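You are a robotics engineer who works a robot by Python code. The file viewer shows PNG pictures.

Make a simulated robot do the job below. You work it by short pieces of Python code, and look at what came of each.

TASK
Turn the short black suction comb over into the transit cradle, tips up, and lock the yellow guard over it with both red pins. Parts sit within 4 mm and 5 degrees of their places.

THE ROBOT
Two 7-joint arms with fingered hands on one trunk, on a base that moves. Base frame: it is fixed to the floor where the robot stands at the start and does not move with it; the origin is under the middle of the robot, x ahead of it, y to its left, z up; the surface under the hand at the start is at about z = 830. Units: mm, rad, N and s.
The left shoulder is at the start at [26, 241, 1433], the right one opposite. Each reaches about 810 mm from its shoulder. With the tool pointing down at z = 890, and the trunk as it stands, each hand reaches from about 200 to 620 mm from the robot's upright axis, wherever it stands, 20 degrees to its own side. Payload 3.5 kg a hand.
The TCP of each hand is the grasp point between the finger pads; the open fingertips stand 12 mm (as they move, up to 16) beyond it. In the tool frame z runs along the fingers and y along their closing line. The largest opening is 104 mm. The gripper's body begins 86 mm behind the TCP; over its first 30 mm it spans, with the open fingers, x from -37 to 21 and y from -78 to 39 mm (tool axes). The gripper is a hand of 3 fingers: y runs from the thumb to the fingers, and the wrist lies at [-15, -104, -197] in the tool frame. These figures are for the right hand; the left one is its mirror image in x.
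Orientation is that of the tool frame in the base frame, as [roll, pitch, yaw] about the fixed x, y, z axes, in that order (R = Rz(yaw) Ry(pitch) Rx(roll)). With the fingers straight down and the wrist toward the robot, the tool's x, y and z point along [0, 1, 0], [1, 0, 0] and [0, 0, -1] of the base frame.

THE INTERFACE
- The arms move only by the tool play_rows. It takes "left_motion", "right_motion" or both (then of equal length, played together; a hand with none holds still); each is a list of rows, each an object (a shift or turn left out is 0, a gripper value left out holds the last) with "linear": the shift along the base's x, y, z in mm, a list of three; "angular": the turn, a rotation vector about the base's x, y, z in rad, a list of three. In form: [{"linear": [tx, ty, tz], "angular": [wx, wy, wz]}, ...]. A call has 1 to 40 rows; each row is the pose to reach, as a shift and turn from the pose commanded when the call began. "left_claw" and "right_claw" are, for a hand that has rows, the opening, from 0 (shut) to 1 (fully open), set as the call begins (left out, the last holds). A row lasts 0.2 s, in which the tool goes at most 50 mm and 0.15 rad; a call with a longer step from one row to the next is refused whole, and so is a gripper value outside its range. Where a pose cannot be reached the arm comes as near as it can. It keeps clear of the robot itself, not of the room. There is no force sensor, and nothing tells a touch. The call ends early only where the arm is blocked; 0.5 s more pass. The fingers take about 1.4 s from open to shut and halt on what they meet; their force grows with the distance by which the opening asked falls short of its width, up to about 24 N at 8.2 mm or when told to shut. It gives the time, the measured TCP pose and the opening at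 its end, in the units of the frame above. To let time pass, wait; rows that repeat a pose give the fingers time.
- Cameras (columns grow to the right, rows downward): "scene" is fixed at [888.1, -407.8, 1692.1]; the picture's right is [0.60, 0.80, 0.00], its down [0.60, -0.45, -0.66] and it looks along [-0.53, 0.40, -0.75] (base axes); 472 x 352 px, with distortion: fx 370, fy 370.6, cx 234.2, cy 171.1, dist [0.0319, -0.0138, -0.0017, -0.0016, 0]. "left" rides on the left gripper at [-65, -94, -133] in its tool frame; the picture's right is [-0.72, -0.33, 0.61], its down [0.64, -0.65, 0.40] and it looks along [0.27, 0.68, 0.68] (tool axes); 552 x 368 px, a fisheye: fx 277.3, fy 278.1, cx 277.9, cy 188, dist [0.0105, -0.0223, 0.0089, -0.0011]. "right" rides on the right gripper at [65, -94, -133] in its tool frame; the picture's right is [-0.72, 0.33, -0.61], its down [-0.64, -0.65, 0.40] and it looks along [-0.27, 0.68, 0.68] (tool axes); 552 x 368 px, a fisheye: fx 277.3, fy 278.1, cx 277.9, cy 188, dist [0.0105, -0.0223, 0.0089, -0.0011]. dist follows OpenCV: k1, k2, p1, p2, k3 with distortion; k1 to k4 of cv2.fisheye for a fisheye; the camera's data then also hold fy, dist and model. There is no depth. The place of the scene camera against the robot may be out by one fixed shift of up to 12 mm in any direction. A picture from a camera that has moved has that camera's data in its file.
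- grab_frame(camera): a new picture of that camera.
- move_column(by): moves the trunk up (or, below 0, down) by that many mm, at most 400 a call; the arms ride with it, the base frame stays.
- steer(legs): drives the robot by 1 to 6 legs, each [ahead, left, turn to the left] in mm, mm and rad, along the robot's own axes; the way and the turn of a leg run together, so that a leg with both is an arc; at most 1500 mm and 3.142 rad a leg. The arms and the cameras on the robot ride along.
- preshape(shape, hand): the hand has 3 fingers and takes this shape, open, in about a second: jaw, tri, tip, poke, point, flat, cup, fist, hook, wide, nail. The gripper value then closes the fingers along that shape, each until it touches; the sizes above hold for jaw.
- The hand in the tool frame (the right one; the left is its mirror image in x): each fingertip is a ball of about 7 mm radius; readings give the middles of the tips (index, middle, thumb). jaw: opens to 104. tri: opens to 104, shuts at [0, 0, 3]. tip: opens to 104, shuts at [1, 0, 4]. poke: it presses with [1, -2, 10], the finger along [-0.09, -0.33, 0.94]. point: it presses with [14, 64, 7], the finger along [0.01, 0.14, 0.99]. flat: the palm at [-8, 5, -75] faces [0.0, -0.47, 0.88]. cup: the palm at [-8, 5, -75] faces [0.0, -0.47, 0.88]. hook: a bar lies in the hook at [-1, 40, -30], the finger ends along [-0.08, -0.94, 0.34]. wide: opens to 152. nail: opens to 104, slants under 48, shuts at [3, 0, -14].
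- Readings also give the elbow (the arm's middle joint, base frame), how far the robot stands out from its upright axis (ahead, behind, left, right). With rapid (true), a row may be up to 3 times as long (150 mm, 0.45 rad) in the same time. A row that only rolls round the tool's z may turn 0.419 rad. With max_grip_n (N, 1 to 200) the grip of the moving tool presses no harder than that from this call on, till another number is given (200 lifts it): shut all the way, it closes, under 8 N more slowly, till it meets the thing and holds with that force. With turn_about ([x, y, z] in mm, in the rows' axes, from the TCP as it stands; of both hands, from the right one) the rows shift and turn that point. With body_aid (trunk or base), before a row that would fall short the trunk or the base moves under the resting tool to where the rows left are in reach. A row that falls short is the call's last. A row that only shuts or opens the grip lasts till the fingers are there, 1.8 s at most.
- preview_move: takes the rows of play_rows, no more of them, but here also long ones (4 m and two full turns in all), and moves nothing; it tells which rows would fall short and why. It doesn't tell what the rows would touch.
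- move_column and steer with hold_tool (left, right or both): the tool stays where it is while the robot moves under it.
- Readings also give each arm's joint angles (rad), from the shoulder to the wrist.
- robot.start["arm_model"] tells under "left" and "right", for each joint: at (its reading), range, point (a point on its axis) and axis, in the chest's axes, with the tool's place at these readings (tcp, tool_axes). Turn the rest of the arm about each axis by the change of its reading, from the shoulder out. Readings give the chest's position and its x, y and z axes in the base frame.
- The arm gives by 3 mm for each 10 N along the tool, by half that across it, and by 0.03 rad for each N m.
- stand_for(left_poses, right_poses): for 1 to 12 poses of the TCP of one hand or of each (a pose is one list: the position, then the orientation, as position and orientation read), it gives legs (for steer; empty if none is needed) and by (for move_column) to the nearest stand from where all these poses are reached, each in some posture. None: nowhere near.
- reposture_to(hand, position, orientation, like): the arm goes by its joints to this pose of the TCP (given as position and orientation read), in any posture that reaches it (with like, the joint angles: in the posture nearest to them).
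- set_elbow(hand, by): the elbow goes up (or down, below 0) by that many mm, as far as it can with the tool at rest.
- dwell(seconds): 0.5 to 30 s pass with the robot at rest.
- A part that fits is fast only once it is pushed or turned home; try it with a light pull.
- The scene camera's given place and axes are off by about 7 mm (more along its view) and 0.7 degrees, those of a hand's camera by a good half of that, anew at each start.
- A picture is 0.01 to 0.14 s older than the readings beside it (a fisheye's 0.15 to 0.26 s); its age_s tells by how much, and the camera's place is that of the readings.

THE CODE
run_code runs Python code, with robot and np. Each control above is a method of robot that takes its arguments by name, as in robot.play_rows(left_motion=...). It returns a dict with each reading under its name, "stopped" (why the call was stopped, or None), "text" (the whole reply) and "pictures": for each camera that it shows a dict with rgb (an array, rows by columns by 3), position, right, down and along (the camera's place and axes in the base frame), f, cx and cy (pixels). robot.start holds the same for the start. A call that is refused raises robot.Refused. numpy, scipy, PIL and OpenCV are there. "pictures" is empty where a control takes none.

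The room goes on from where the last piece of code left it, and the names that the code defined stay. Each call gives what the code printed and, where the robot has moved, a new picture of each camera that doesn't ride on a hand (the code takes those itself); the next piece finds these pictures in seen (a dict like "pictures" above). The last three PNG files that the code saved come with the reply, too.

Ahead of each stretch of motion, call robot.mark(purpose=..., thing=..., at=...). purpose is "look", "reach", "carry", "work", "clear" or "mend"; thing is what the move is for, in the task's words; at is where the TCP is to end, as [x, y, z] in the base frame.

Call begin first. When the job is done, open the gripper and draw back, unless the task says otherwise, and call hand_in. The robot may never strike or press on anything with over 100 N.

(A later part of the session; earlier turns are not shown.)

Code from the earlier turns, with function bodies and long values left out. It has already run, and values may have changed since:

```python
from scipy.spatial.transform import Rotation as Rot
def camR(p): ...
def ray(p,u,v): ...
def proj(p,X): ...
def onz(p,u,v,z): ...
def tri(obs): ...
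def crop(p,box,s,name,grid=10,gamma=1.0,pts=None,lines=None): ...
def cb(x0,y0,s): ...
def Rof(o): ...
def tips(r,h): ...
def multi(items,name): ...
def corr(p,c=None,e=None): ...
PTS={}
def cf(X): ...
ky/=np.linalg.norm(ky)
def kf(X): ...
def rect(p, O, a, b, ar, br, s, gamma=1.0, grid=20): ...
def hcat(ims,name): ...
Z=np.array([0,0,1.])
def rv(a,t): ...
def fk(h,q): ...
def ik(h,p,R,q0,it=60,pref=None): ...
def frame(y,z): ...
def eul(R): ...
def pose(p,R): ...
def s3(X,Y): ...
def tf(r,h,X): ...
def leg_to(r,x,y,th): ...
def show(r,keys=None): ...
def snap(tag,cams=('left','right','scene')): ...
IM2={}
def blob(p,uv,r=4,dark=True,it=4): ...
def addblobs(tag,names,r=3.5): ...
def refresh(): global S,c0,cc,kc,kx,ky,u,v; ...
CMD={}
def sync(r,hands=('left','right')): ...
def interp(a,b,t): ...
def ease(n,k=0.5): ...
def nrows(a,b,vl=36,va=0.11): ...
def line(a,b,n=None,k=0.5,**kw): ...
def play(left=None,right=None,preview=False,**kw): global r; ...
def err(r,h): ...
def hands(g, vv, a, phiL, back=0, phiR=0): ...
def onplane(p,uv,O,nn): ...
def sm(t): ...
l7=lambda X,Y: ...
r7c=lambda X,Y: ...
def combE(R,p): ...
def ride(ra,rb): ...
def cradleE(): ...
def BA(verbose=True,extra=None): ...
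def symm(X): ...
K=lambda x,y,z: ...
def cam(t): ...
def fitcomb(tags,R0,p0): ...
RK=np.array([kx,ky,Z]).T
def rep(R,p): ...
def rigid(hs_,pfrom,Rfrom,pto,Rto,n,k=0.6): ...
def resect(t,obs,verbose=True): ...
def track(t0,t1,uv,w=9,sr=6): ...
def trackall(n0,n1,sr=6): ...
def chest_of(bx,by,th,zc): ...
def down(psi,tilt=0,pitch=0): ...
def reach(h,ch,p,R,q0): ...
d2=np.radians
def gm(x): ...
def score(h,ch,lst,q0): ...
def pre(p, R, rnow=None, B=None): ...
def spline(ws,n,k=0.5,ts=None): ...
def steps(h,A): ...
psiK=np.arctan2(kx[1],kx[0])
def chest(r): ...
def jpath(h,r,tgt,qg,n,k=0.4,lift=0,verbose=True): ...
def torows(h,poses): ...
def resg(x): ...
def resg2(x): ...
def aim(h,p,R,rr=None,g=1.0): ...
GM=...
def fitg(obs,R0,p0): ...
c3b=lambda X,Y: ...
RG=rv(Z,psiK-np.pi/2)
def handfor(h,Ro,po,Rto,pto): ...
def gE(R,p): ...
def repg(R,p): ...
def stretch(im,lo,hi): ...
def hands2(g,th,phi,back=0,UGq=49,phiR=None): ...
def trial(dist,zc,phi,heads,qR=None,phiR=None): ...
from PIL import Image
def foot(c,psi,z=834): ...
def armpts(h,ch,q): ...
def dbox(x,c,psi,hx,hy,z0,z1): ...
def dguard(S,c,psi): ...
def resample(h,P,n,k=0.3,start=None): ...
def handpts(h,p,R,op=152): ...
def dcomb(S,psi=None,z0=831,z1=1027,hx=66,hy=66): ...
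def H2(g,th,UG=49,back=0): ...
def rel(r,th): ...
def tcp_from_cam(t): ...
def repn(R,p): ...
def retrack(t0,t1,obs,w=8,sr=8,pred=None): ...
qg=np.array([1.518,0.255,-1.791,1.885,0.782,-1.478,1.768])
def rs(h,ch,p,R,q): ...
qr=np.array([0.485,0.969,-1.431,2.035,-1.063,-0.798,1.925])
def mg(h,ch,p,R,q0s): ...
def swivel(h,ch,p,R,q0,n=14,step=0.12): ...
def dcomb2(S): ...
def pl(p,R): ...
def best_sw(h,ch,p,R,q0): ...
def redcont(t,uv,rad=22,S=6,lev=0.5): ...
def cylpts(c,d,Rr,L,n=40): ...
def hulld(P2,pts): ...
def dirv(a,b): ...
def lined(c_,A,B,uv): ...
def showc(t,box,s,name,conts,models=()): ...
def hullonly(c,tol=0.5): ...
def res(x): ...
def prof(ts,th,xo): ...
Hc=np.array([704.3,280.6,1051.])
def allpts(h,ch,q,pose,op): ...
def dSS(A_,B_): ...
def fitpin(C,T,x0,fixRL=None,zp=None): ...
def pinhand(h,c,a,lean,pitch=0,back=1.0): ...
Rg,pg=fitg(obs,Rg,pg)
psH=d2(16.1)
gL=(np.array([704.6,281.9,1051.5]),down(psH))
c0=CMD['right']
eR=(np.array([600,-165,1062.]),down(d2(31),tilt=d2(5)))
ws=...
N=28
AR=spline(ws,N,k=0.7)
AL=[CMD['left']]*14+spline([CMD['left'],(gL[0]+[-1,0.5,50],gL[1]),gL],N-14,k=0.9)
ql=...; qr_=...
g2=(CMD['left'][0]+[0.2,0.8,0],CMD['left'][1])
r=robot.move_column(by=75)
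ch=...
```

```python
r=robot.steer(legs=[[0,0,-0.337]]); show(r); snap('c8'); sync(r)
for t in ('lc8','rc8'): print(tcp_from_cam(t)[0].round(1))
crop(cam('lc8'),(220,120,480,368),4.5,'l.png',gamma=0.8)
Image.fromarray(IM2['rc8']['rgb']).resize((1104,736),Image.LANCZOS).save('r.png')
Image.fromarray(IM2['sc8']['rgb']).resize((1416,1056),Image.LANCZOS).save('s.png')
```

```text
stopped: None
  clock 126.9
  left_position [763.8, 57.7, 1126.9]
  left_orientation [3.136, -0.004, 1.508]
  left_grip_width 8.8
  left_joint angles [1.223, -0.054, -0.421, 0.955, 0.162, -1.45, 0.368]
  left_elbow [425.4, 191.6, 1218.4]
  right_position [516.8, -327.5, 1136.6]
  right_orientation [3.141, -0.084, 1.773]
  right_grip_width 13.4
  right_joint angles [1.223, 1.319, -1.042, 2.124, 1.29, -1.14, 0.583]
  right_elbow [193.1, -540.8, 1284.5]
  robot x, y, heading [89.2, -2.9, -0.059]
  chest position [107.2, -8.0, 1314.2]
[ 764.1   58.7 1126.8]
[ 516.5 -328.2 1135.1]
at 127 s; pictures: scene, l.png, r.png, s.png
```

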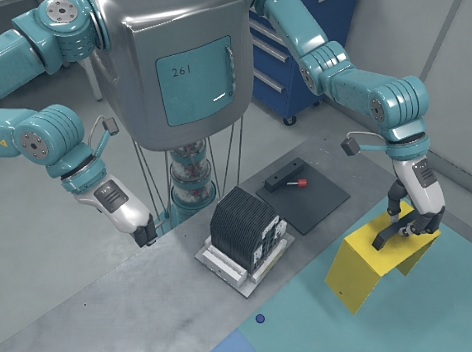

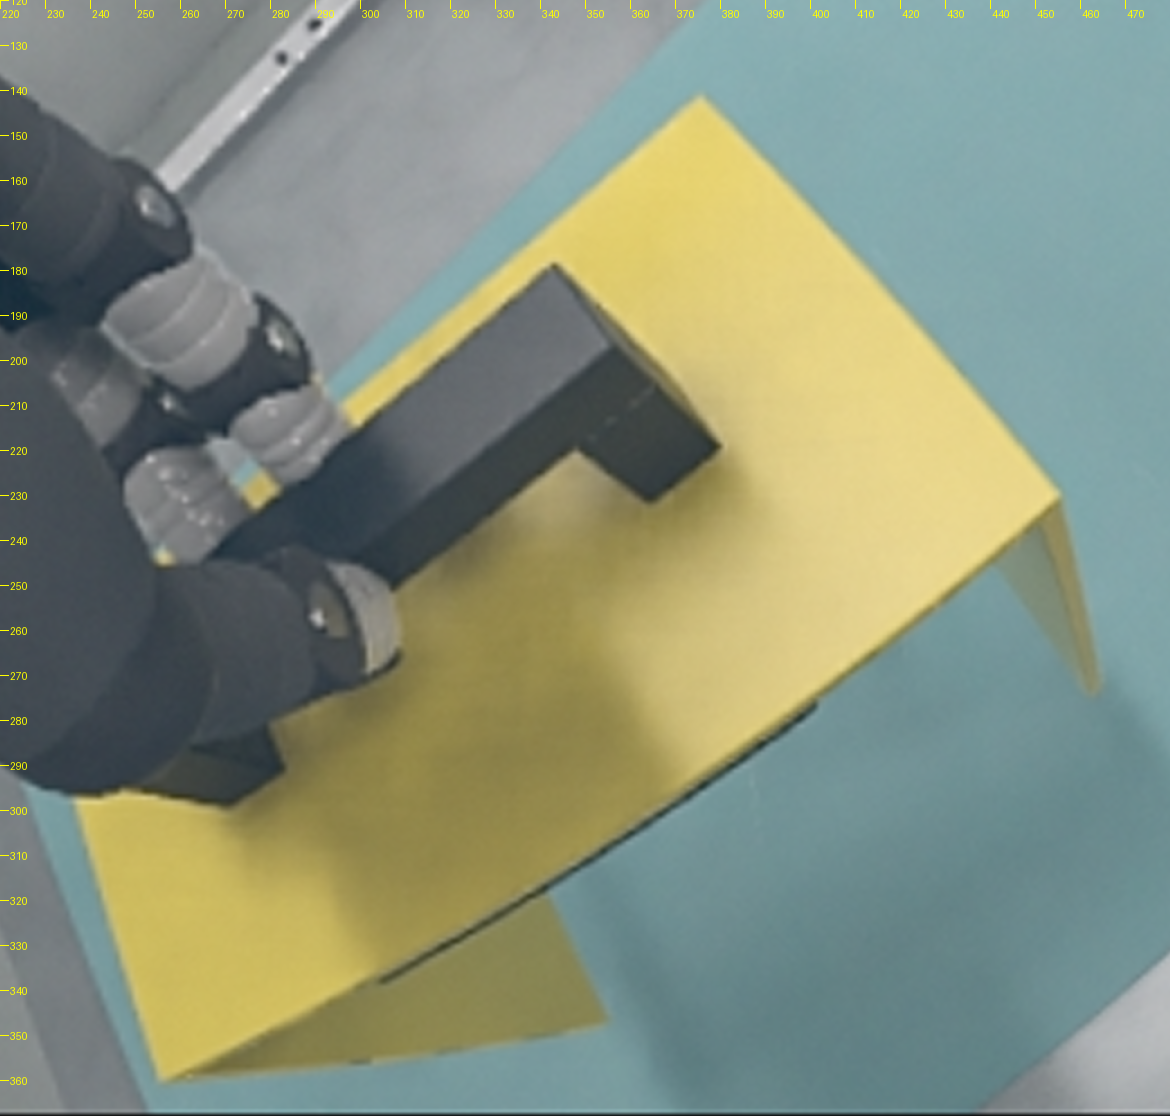

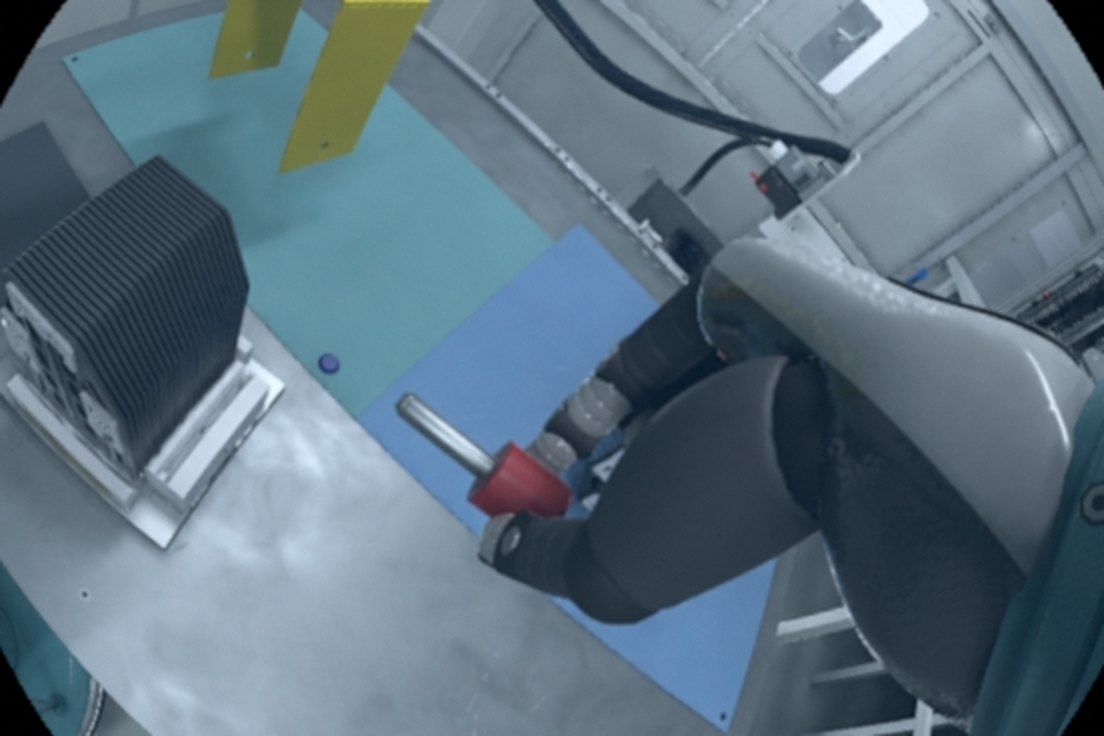

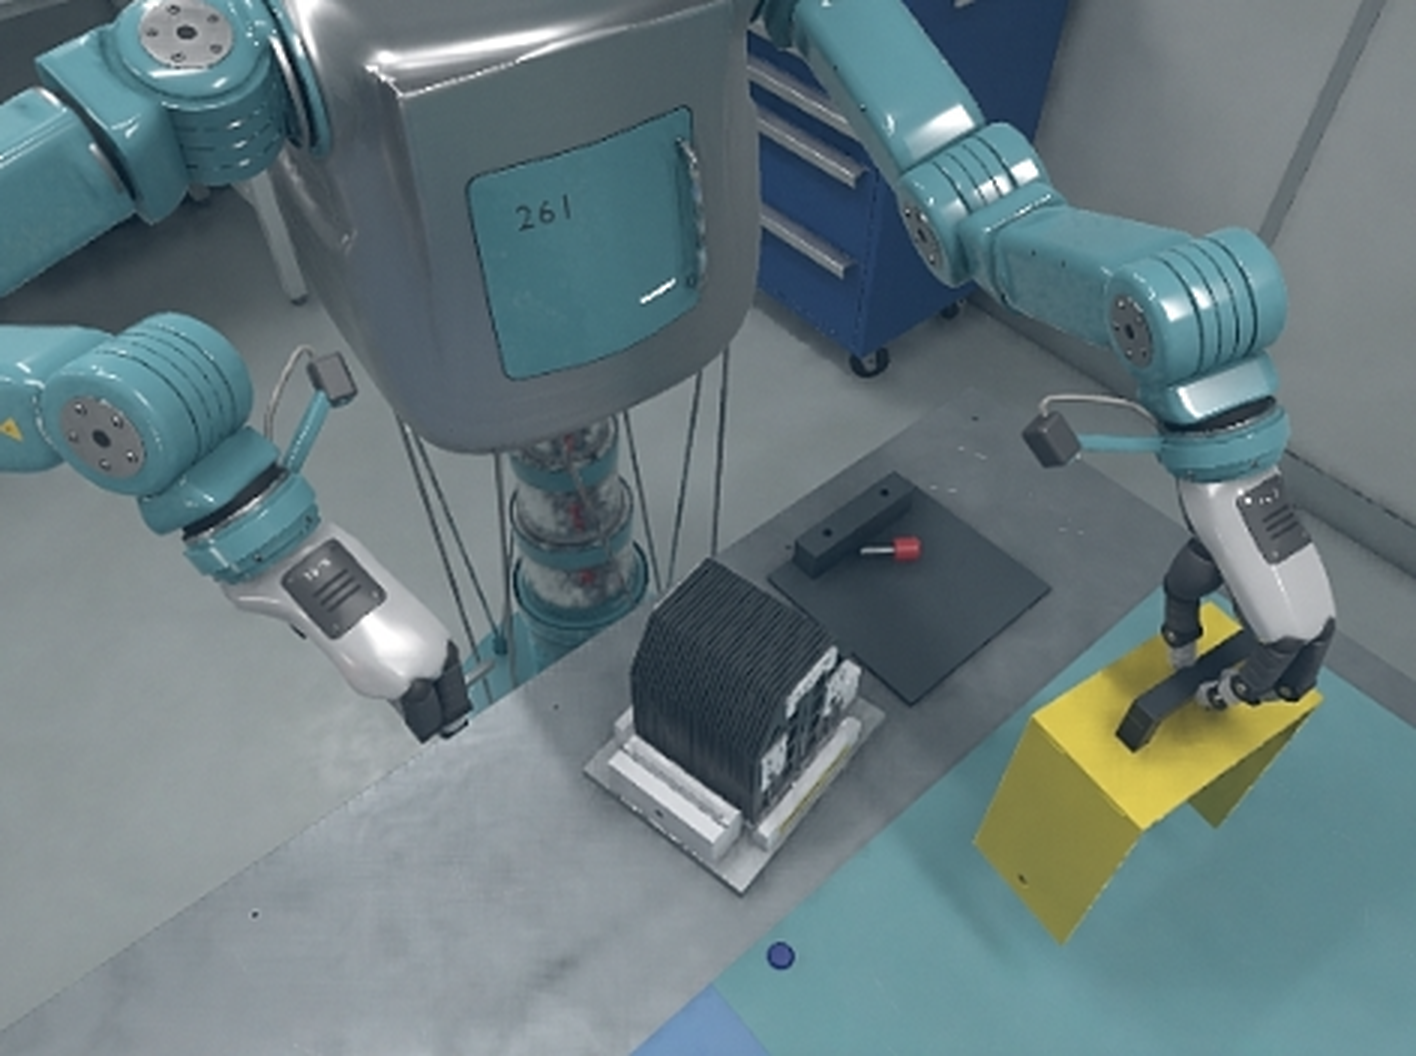

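```python
obs={'lc8':{'tC':(375.8,140.8),'tD':(455.5,230),'tA':(255,360.3),'fD':(464.3,274.5),'fA':(355.3,347.3),'hC':(343.3,178.3),'hD':(356,196.3),'pD':(380,219.3),'pA':(270.5,299.5)},
 'sc8':{'tD':(344,238.7),'tC':(380.3,276),'tB':(441.3,232),'tA':(403.3,199.7),'fD':(324.7,280.3),'fC':(354,314.3),'fB':(405,276)},
 'rc8':{'fD':(138.7,86.7),'fC':(176.2,75.2),'fA':(104.2,38.7),'fB':(138.7,32.7)}}
R0=rv(Z,-0.31)@RG
Rg,pg=fitg(obs,R0,np.array([764,58,907.])); repg(Rg,pg); print(pg)
Rg1,pg1=fitg({'lc8':obs['lc8']},R0,np.array([764,58,907.])); repg(Rg1,pg1); print(pg1)
for R_,p_ in ((Rg,pg),(Rg1,pg1)):
    print('in hand',CMD['left'][1].T@(p_-CMD['left'][0]),'tilt',R_[:,2]*1000)
# pin in the right hand
def pin_in_hand(t,h):
    p,R=tcp_from_cam(t); return p,R
crop(IM2['rc8'],(190,185,300,275),11,'r.png',gamma=0.8,grid=5)
```

```text
res [ 0.1  0.5 -0.3  0.2  1.6 -1.1  1.1 -0.9  0.3 -0.1 -0.2  0.3 -0.3 -0.3  0.3  0.2  1.6 -1.1  0.4 -1.8  0.6 -1.   0.4 -0.5  0.6 -0.5  0.6 -0.3  0.  -0.2  1.4
 -1.   0.1 -1.3 -1.  -0.2 -0.4 -1.  -0.6 -1.3]
guard in cradle [278.33  81.76 904.51] rot mrad [  -5.01    8.64 -318.27]
[760.8   56.78 904.51]
res [-0.2  0.1  0.3  0.5  0.3  0.   0.3 -0.6 -0.8  0.5 -0.3 -0.  -0.2 -0.4  0.2  0.3  0.4 -0.4]
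guard in cradle [278.66  82.8  906.06] rot mrad [   0.08    3.9  -316.5 ]
[760.86  57.87 906.06]
in hand [ -1.99  -4.18 222.36] tilt [  8.12   5.75 999.95]
in hand [ -0.9   -4.18 220.81] tilt [  3.88   0.28 999.99]
at 127 s; pictures: r.png
```

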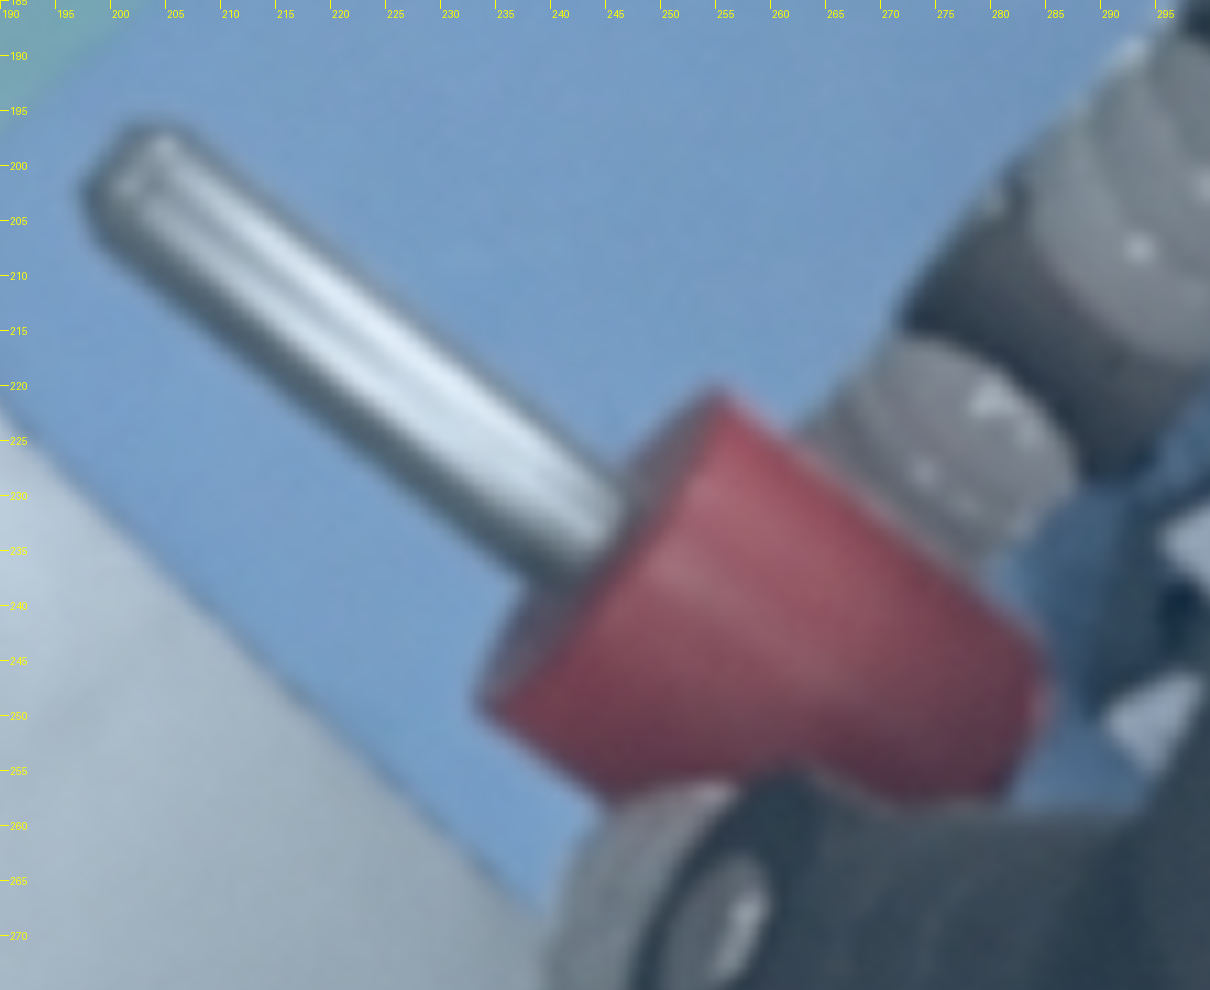

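```python
Rg0=Rot.from_rotvec(0.5*Rot.from_matrix(Rg@Rg1.T).as_rotvec()).as_matrix()@Rg1; pg0=(pg+pg1)/2
def GH(x,y,z,yaw=0): return handfor('left',Rg0,pg0,rv(Z,yaw)@RG,K(x,y,z))
ws=[CMD['left'],GH(215,25,914,d2(-7)),GH(140,1,917,0),GH(70,0,916,0),GH(10,0,910,0),GH(0,0,899,0)]
N=24
from scipy.interpolate import PchipInterpolator
def pspline(ws,n,k=0.6):
    from scipy.spatial.transform import Slerp
    d=[max(np.linalg.norm(b[0]-a[0])/45,np.linalg.norm(Rot.from_matrix(b[1]@a[1].T).as_rotvec())/0.135) for a,b in zip(ws,ws[1:])]
    ts=np.r_[0,np.cumsum(d)]/sum(d); cs=PchipInterpolator(ts,[w[0]@RK for w in ws]); sl=Slerp(ts,Rot.from_matrix([w[1] for w in ws]))
    return [(RK@cs(x),sl(x).as_matrix()) for x in np.clip(ease(n,k),0,1)]
AL=pspline(ws,N,k=0.9)
RinsR=rv(ky,d2(-10))@down(psiK,tilt=d2(5))
wR=(K(0,-192,885),RinsR)
AR=spline([CMD['right'],(K(-25,-215,990),interp(CMD['right'],wR,0.6)[1]),wR],18,k=0.8); AR+=[AR[-1]]*(N-len(AR))
print(steps('left',AL),steps('right',AR))
print([kf(a[0]).round().tolist() for a in AL]); print(RinsR[:,2]@RK,kf(wR[0]+RinsR@[65,-94,-133]))
o=play(AL+[GH(0,0,870),GH(0,0,845)],AR+[(K(0,-150,872),RinsR),(K(0,-112,872),RinsR)],preview=True)
```

```text
(np.float64(19.872042188757835), np.float64(0.037079752458305804)) (np.float64(20.954574044623154), np.float64(0.015159373243263689))
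[[280.0, 80.0, 1127.0], [277.0, 76.0, 1128.0], [272.0, 70.0, 1129.0], [265.0, 63.0, 1130.0], [257.0, 54.0, 1131.0], [247.0, 45.0, 1133.0], [236.0, 36.0, 1134.0], [222.0, 28.0, 1135.0], [207.0, 20.0, 1136.0], [190.0, 12.0, 1137.0], [171.0, 6.0, 1138.0], [152.0, 2.0, 1139.0], [133.0, 1.0, 1139.0], [113.0, 0.0, 1138.0], [95.0, -0.0, 1138.0], [77.0, -0.0, 1138.0], [60.0, -0.0, 1137.0], [44.0, -0.0, 1136.0], [30.0, -0.0, 1135.0], [19.0, -0.0, 1133.0], [11.0, -0.0, 1132.0], [6.0, -0.0, 1127.0], [3.0, -0.0, 1123.0], [2.0, -0.0, 1121.0]]
[ 0.17  0.09 -0.98] [-116.56 -138.84 1004.74]
every row is in reach
left fingertips at the last pose, as now bent (base frame): [[526.0, -96.0, 1063.0], [521.0, -76.0, 1063.0], [500.0, -95.0, 1064.0]]
right fingertips at the last pose, as now bent (base frame): [[552.0, -196.0, 870.0], [530.0, -217.0, 929.0], [523.0, -204.0, 866.0]]
at 127 s; pictures: scene
```

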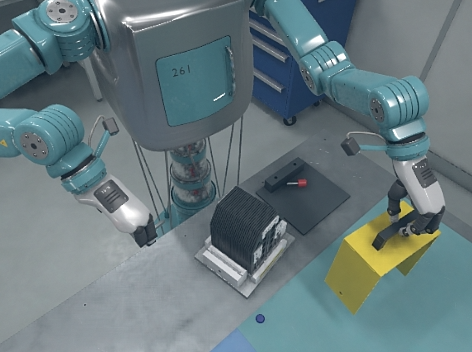

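```python
play(AL,AR); show(r); print(err(r,'left'),err(r,'right')); snap('d0')
pg2=K(0,0,899)
crop(cam('rd0'),(20,0,330,300),4,'r.png',gamma=0.8,lines=cradleE()+gE(RG,pg2),pts=[PTS['holeRo']])
crop(cam('ld0'),(220,120,552,368),4,'l.png',gamma=0.8,lines=cradleE()+gE(RG,pg2))
crop(cam('sd0'),(150,150,320,310),7,'s.png',gamma=0.8,lines=gE(RG,pg2),pts=[PTS['holeRo']])
```

```text
stopped: None
  clock 132.2
  left_position [514.5, -90.4, 1120.8]
  left_orientation [3.136, -0.007, 1.819]
  left_grip_width 9.1
  left_joint angles [1.686, -0.042, -1.613, 1.686, 1.033, -1.805, 1.972]
  left_elbow [433.4, 172.9, 1331.4]
  right_position [558.7, -278.5, 884.9]
  right_orientation [2.967, -0.083, 1.833]
  right_grip_width 13.4
  right_joint angles [0.689, 0.979, -1.201, 1.735, 0.438, -0.51, 0.866]
  right_elbow [220.8, -490.6, 1165.1]
  robot x, y, heading [89.2, -2.9, -0.059]
  chest position [107.9, -6.0, 1315.9]
(array([1.39, 0.86, 0.17]), array([-1.82,  5.51, -6.38])) (array([-0.4 , -1.01, -0.1 ]), array([-2.99, -0.2 , -3.72]))
at 132 s; pictures: scene, r.png, l.png, s.png
```

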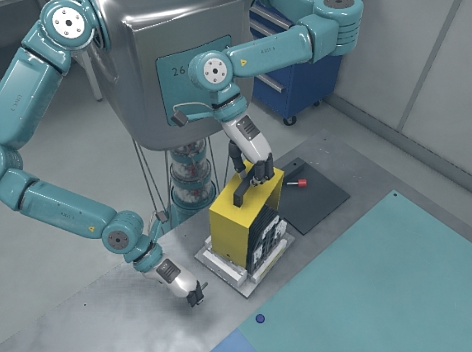

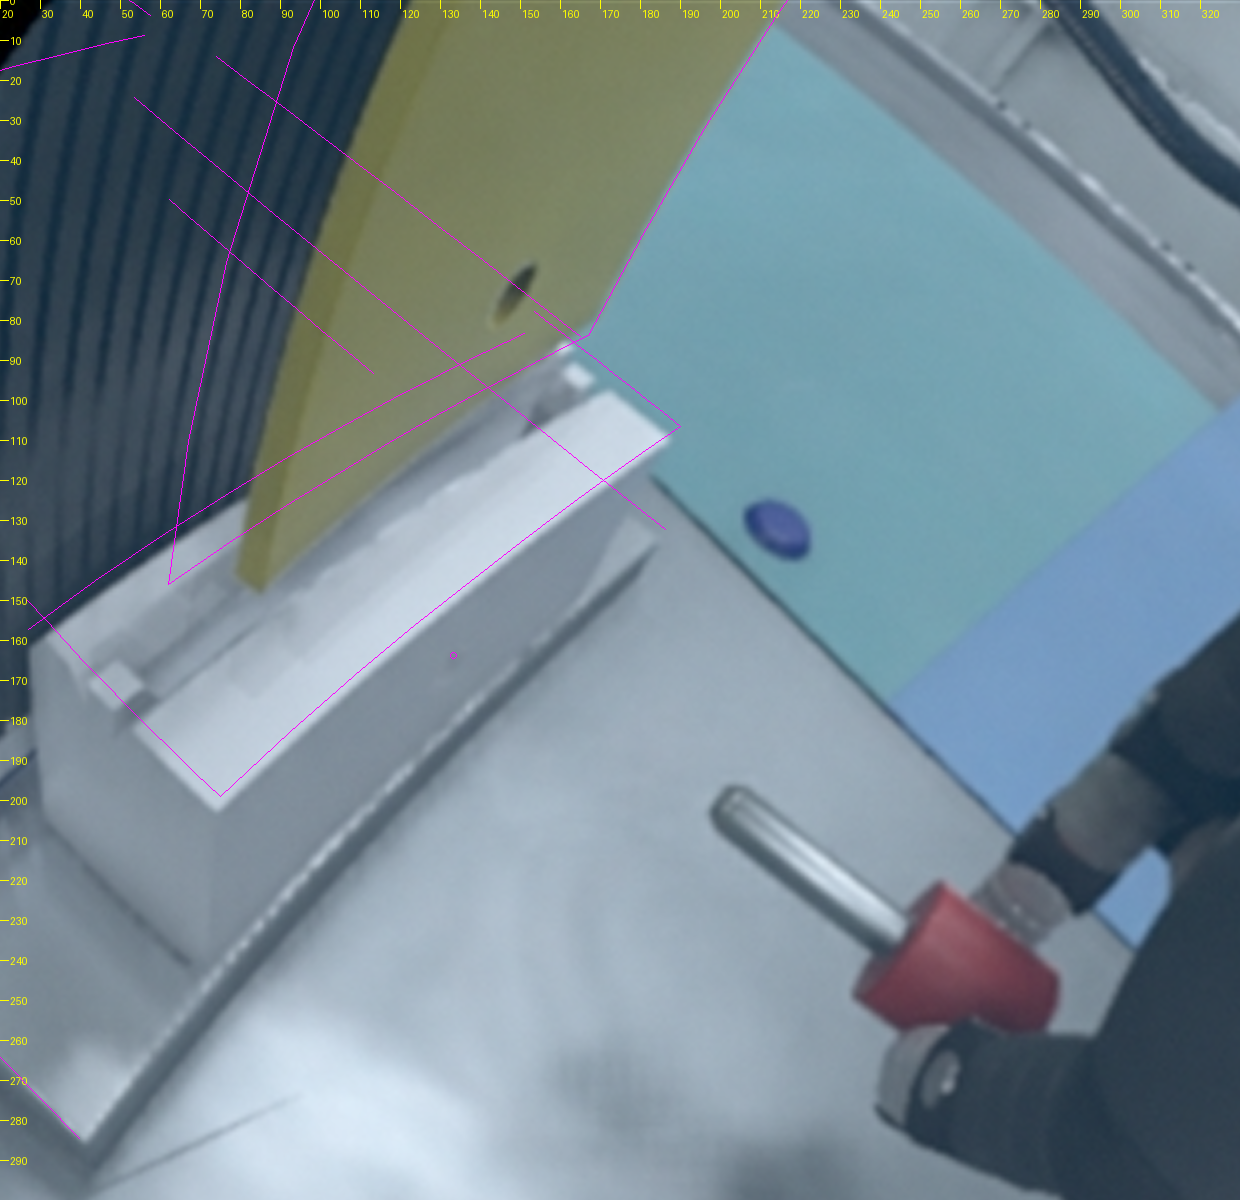

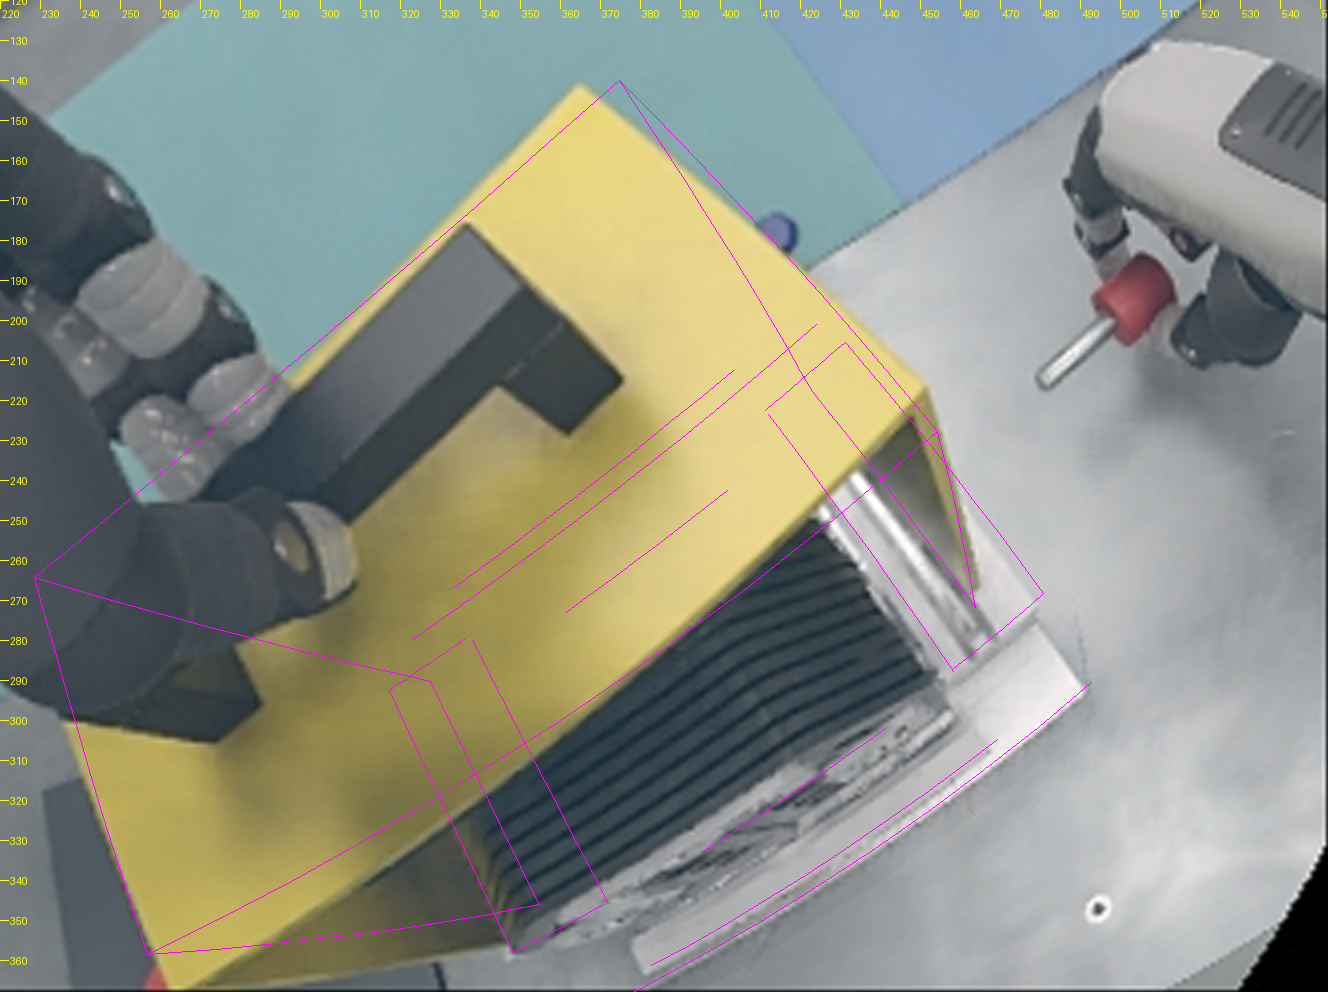

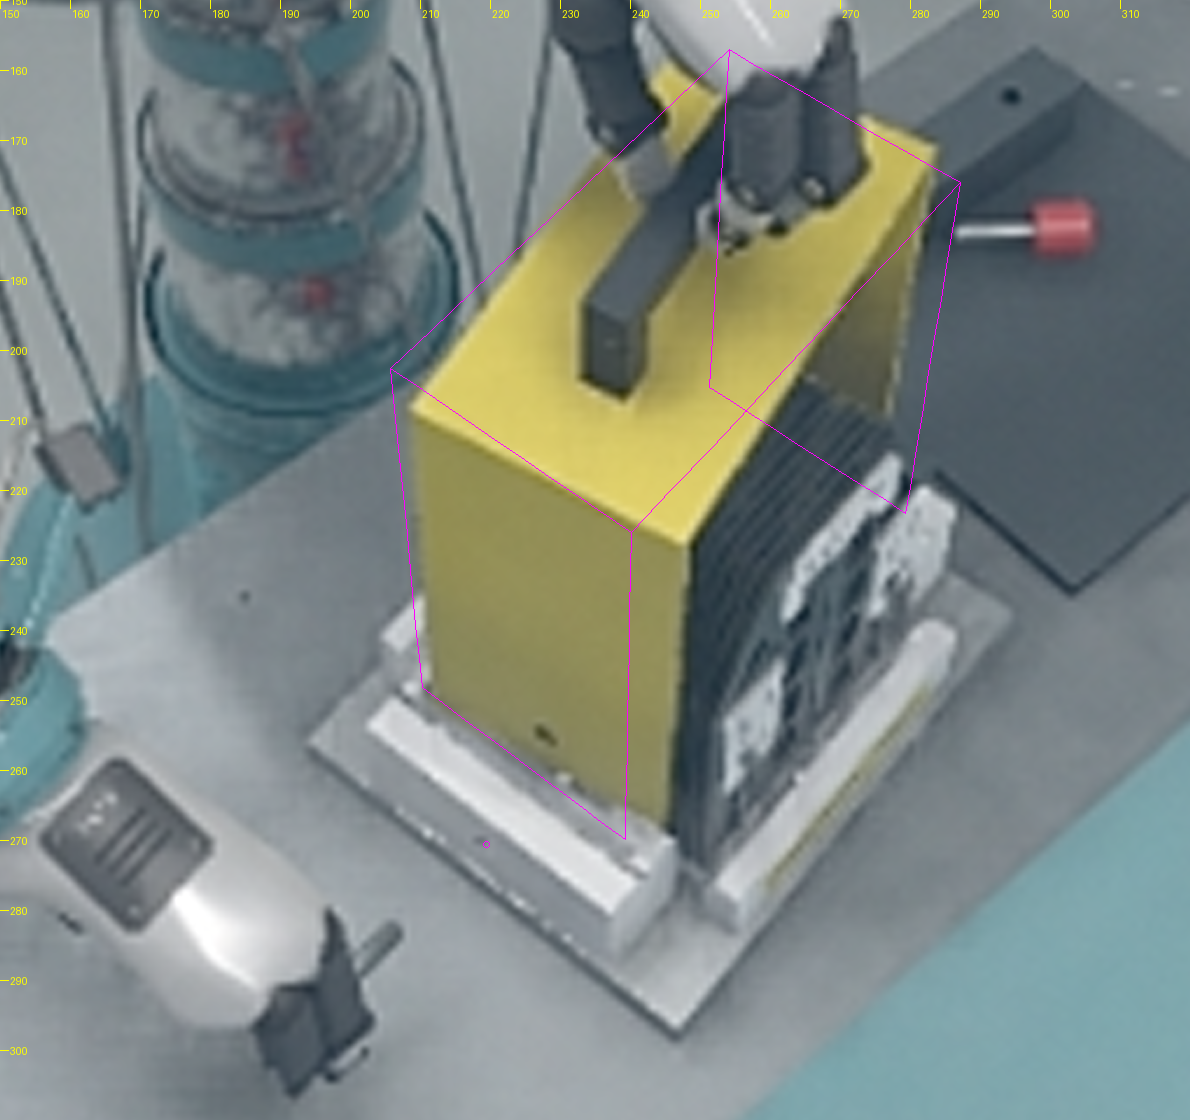

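```python
print(r['left_fingertips'])
snap('d1')
for uv in [(365,141),(451,216),(337,175),(264,366)]: print(track('ld0','ld1',uv))
resect('rd1',{'Ro_n':(74,202.5),'Ro_f':(188,109.5),'pl_nR':(41,285.5),'dot':(214.3,132),'Rob_f':(172.5,128)})
resect('ld1',{'pl_nR':(491.5,293),'screw2':(494.5,347),'dot':(413.5,178.5),'wn_oL':(381.3,363),'Ro_n':(480.3,270)})
obs={'ld1':{'tC':(365,140.6),'tD':(451.3,216),'fD':(465,267),'hC':(336.5,175),'hD':(350.3,191.5),'pD':(376,214.5),'pA':(274,305.8)},
 'sd1':{'tD':(208.8,208),'tC':(248,228.2),'tB':(284.3,171),'fC':(245.3,268.7)},
 'rd1':{'fD':(85,148.3),'fC':(166.5,81)}}
Rg,pg=fitg(obs,rv(Z,0.15)@RG,K(0,0,899)); repg(Rg,pg)
Rg1,pg1=fitg({'ld1':obs['ld1']},Rg,pg); repg(Rg1,pg1)
crop(cam('rd1'),(20,40,220,240),6,'r.png',gamma=0.8,lines=gE(Rg,pg))
```

```text
[[-1.5, 11.7, 3.3], [10.1, 9.0, 3.0], [-1.3, -15.1, 2.8]]
((np.float64(364.9954780857079), np.float64(141.01959927380085)), 0.9994678497314453)
((np.float64(450.99495352152735), np.float64(216.03049706667662)), 0.9995363354682922)
((np.float64(337.01089511532336), np.float64(175.01086321938783)), 0.9996566772460938)
((np.float64(263.9787720181048), np.float64(366.02817036770284)), 0.9995052218437195)
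rd1 eps [ 1.34 -1.67 -1.35 -0.32  1.06 -1.04] res [ 0.2 -0.4  0.  -0.5  0.   0.3  1.3 -0.2 -6.9 21.3]
ld1 eps [ 0.79 -0.77  0.39  2.73  1.7  -3.73] res [ 0.2 -0.6  0.2 -0.2  0.3 -0.2  0.1  0.  -0.7  0.8]
res [-2.1  0.6 -0.8 -1.3 -2.5 -1.8  0.1  0.8  0.7 -1.  -0.2 -0.1  1.2  0.2 -1.3 -1.5 -2.7 -1.5 -0.2  2.  -2.   2.1 -2.   0.6  0.9 -0.6]
guard in cradle [ -0.79  -1.28 898.14] rot mrad [ -4.99  -0.23 115.92]
res [-0.4  0.   0.3  0.3 -0.1 -0.1 -0.2  0.6  0.  -0.9  0.2  0.4  0.2 -0.3]
guard in cradle [ -3.28  -2.82 899.43] rot mrad [-11.84  10.98  98.39]
at 132 s; pictures: r.png
```

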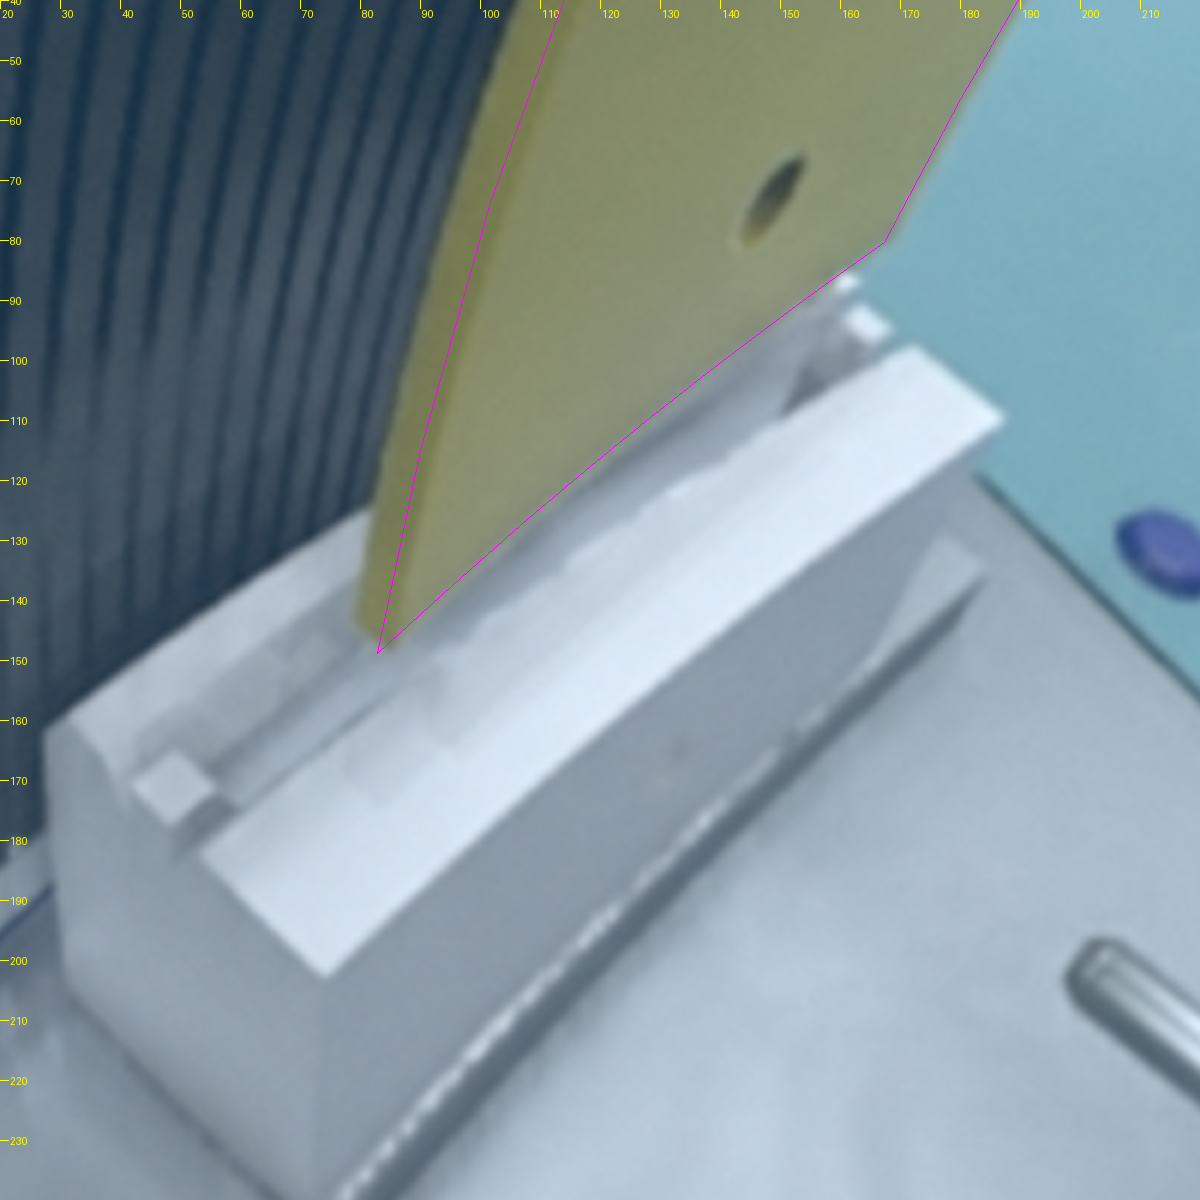

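```python
resect('rd1',{'Ro_n':(74,202.5),'Ro_f':(188,109.5),'pl_nR':(41,285.5),'dot':(214.3,132),'holeRo':(132.3,167)})
c=cam('rd1')
for z in (897,899,901):
    a=kf(onz(c,85.3,148.3,z));b=kf(onz(c,167.5,81,z));h=kf(onz(c,148.8,73,z+22)); i=kf(onz(c,78.8,143.5,z))
    print(z,'fD',a.round(1),'fDi',i.round(1),'fC',b.round(1),'hole',h.round(1),'len',np.linalg.norm(a-b).round(1),'yaw',np.degrees(np.arctan2(*(b-a)[1::-1])).round(1))
GM['hoR']=(82,0,22); GM['fD']=(82,-44.7,0); GM['fC']=(82,44.7,0)
obs['rd1']={'fD':(85.3,148.3),'fC':(167.5,81),'hoR':(148.8,73)}
Rg,pg=fitg({k:obs[k] for k in ('ld1','rd1')},Rg,pg); repg(Rg,pg)
crop(cam('sd1'),(190,150,300,290),8,'s.png',gamma=0.8,lines=gE(Rg,pg))
crop(cam('ld1'),(220,120,500,368),4,'l.png',gamma=0.8,lines=gE(Rg,pg))
```

```text
rd1 eps [ 1.41 -1.62 -1.71  0.73  2.52 -0.53] res [ 0.2 -0.3 -0.3 -0.1  0.   0.3  0.9  0.1 -0.3 -0.1]
897 fD [-33.2 -86.7 897. ] fDi [-33.7 -82.4 897. ] fC [ 55.5 -76.1 897. ] hole [ 15.1 -79.9 919. ] len 89.3 yaw 6.8
899 fD [-34.6 -87.8 899. ] fDi [-35.2 -83.6 899. ] fC [ 52.3 -77.4 899. ] hole [ 12.1 -81.5 921. ] len 87.5 yaw 6.8
901 fD [-36.1 -88.9 901. ] fDi [-36.6 -84.8 901. ] fC [ 49.1 -78.7 901. ] hole [  9.  -83.1 923. ] len 85.8 yaw 6.8
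res [-1.6 -0.6  0.4 -0.4 -1.1 -2.  -0.3  0.6  0.3 -0.9 -0.1  0.1  0.   0.5 -1.8  0.6  2.5 -1.  -1.2  1.3]
guard in cradle [ -1.18  -2.15 900.15] rot mrad [ -8.86  -2.88 107.03]
at 132 s; pictures: s.png, l.png
```

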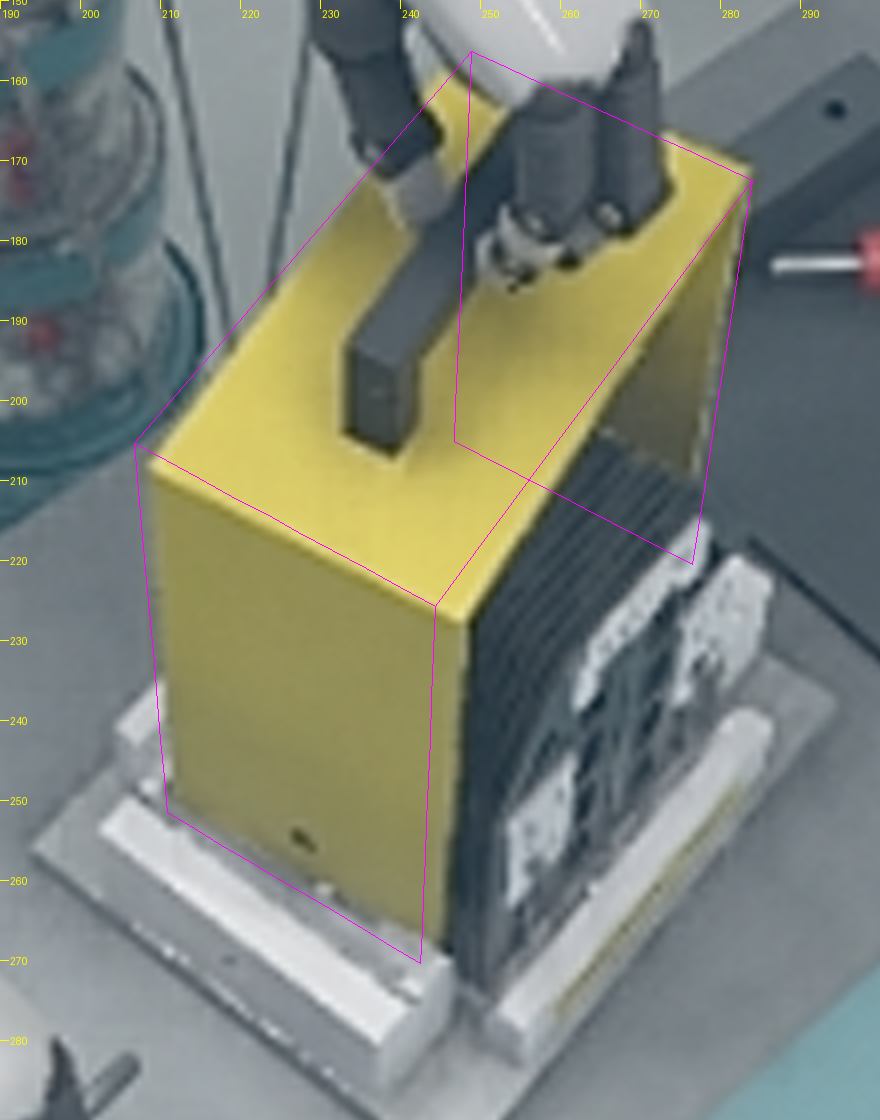

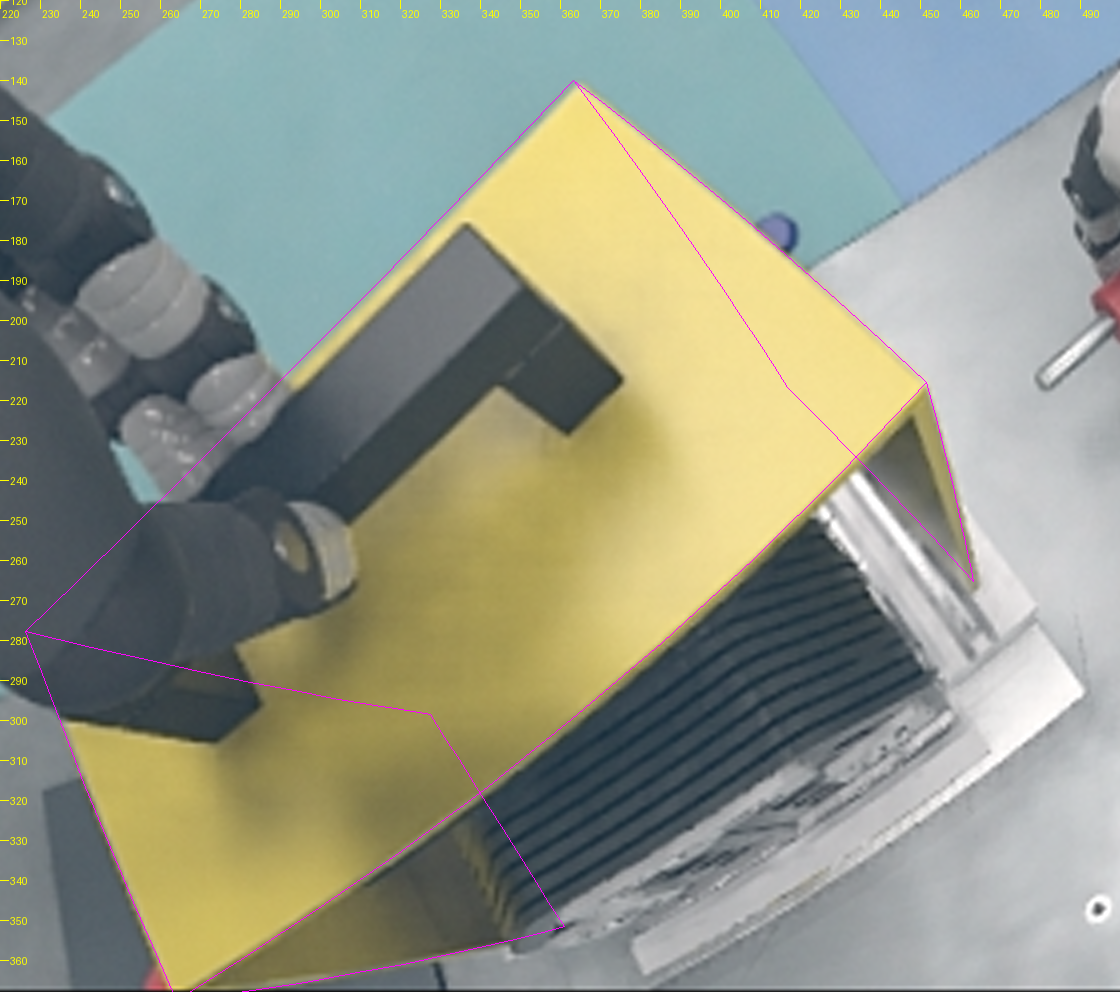

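```python
print([ (t,IM2[t].get('age_s')) for t in ('ld0','rd0','sd0','ld1','rd1','sd1')])
print([track('sd0','sd1',uv,w=5,sr=6) for uv in [(208.8,208),(248,228)]],[track('rd0','rd1',uv,w=6,sr=12) for uv in [(85,148),(148.8,73)]])
r=robot.dwell(seconds=1.0); print(r['clock'],r['left_fingertips'],r['left_grip_width'])
snap('d2'); 
def cmp(a,b):
    for cch,uvs,w,sr in (('s',[(208.8,208),(248,228)],5,9),('l',[(365,141),(451,216),(337,175)],8,20),('r',[(85,148),(148.8,73)],7,28)):
        o=[]
        for uv in uvs:
            q,s=track(cch+a,cch+b,uv,w=w,sr=sr); o.append(None if q is None else (np.round(np.array(q)-uv,1).tolist(),round(s,2)))
        print(cch,o)
cmp('d1','d2')
crop(cam('sd2'),(190,150,300,290),6,'s.png',gamma=0.8,lines=gE(Rg,pg))
crop(cam('ld2'),(220,120,500,368),3,'l.png',gamma=0.8,lines=gE(Rg,pg))
```

```text
[('ld0', 0.235), ('rd0', 0.192), ('sd0', 0.052), ('ld1', 0.235), ('rd1', 0.192), ('sd1', 0.052)]
[((np.float64(208.81302266959102), np.float64(207.99844942055643)), 0.9998157620429993), ((np.float64(248.01410406269133), np.float64(227.986092004925)), 0.9997813701629639)] [((np.float64(85.02235065028071), np.float64(148.02451332099736)), 0.9987330436706543), ((np.float64(148.8043164822273), np.float64(73.04930080473423)), 0.9991094470024109)]
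133.2 [[-1.5, 11.7, 3.3], [10.1, 9.0, 3.0], [-0.1, -15.2, 2.9]] 8.8
s [([-0.0, -0.2], 0.99), ([-0.9, 0.5], 0.96)]
l [([-6.7, 1.3], 0.99), ([-4.2, -6.8], 0.98), ([-3.3, -1.1], 0.97)]
r [([-1.0, -3.2], 0.88), ([-4.6, -2.5], 0.96)]
at 133 s; pictures: scene, s.png, l.png
```

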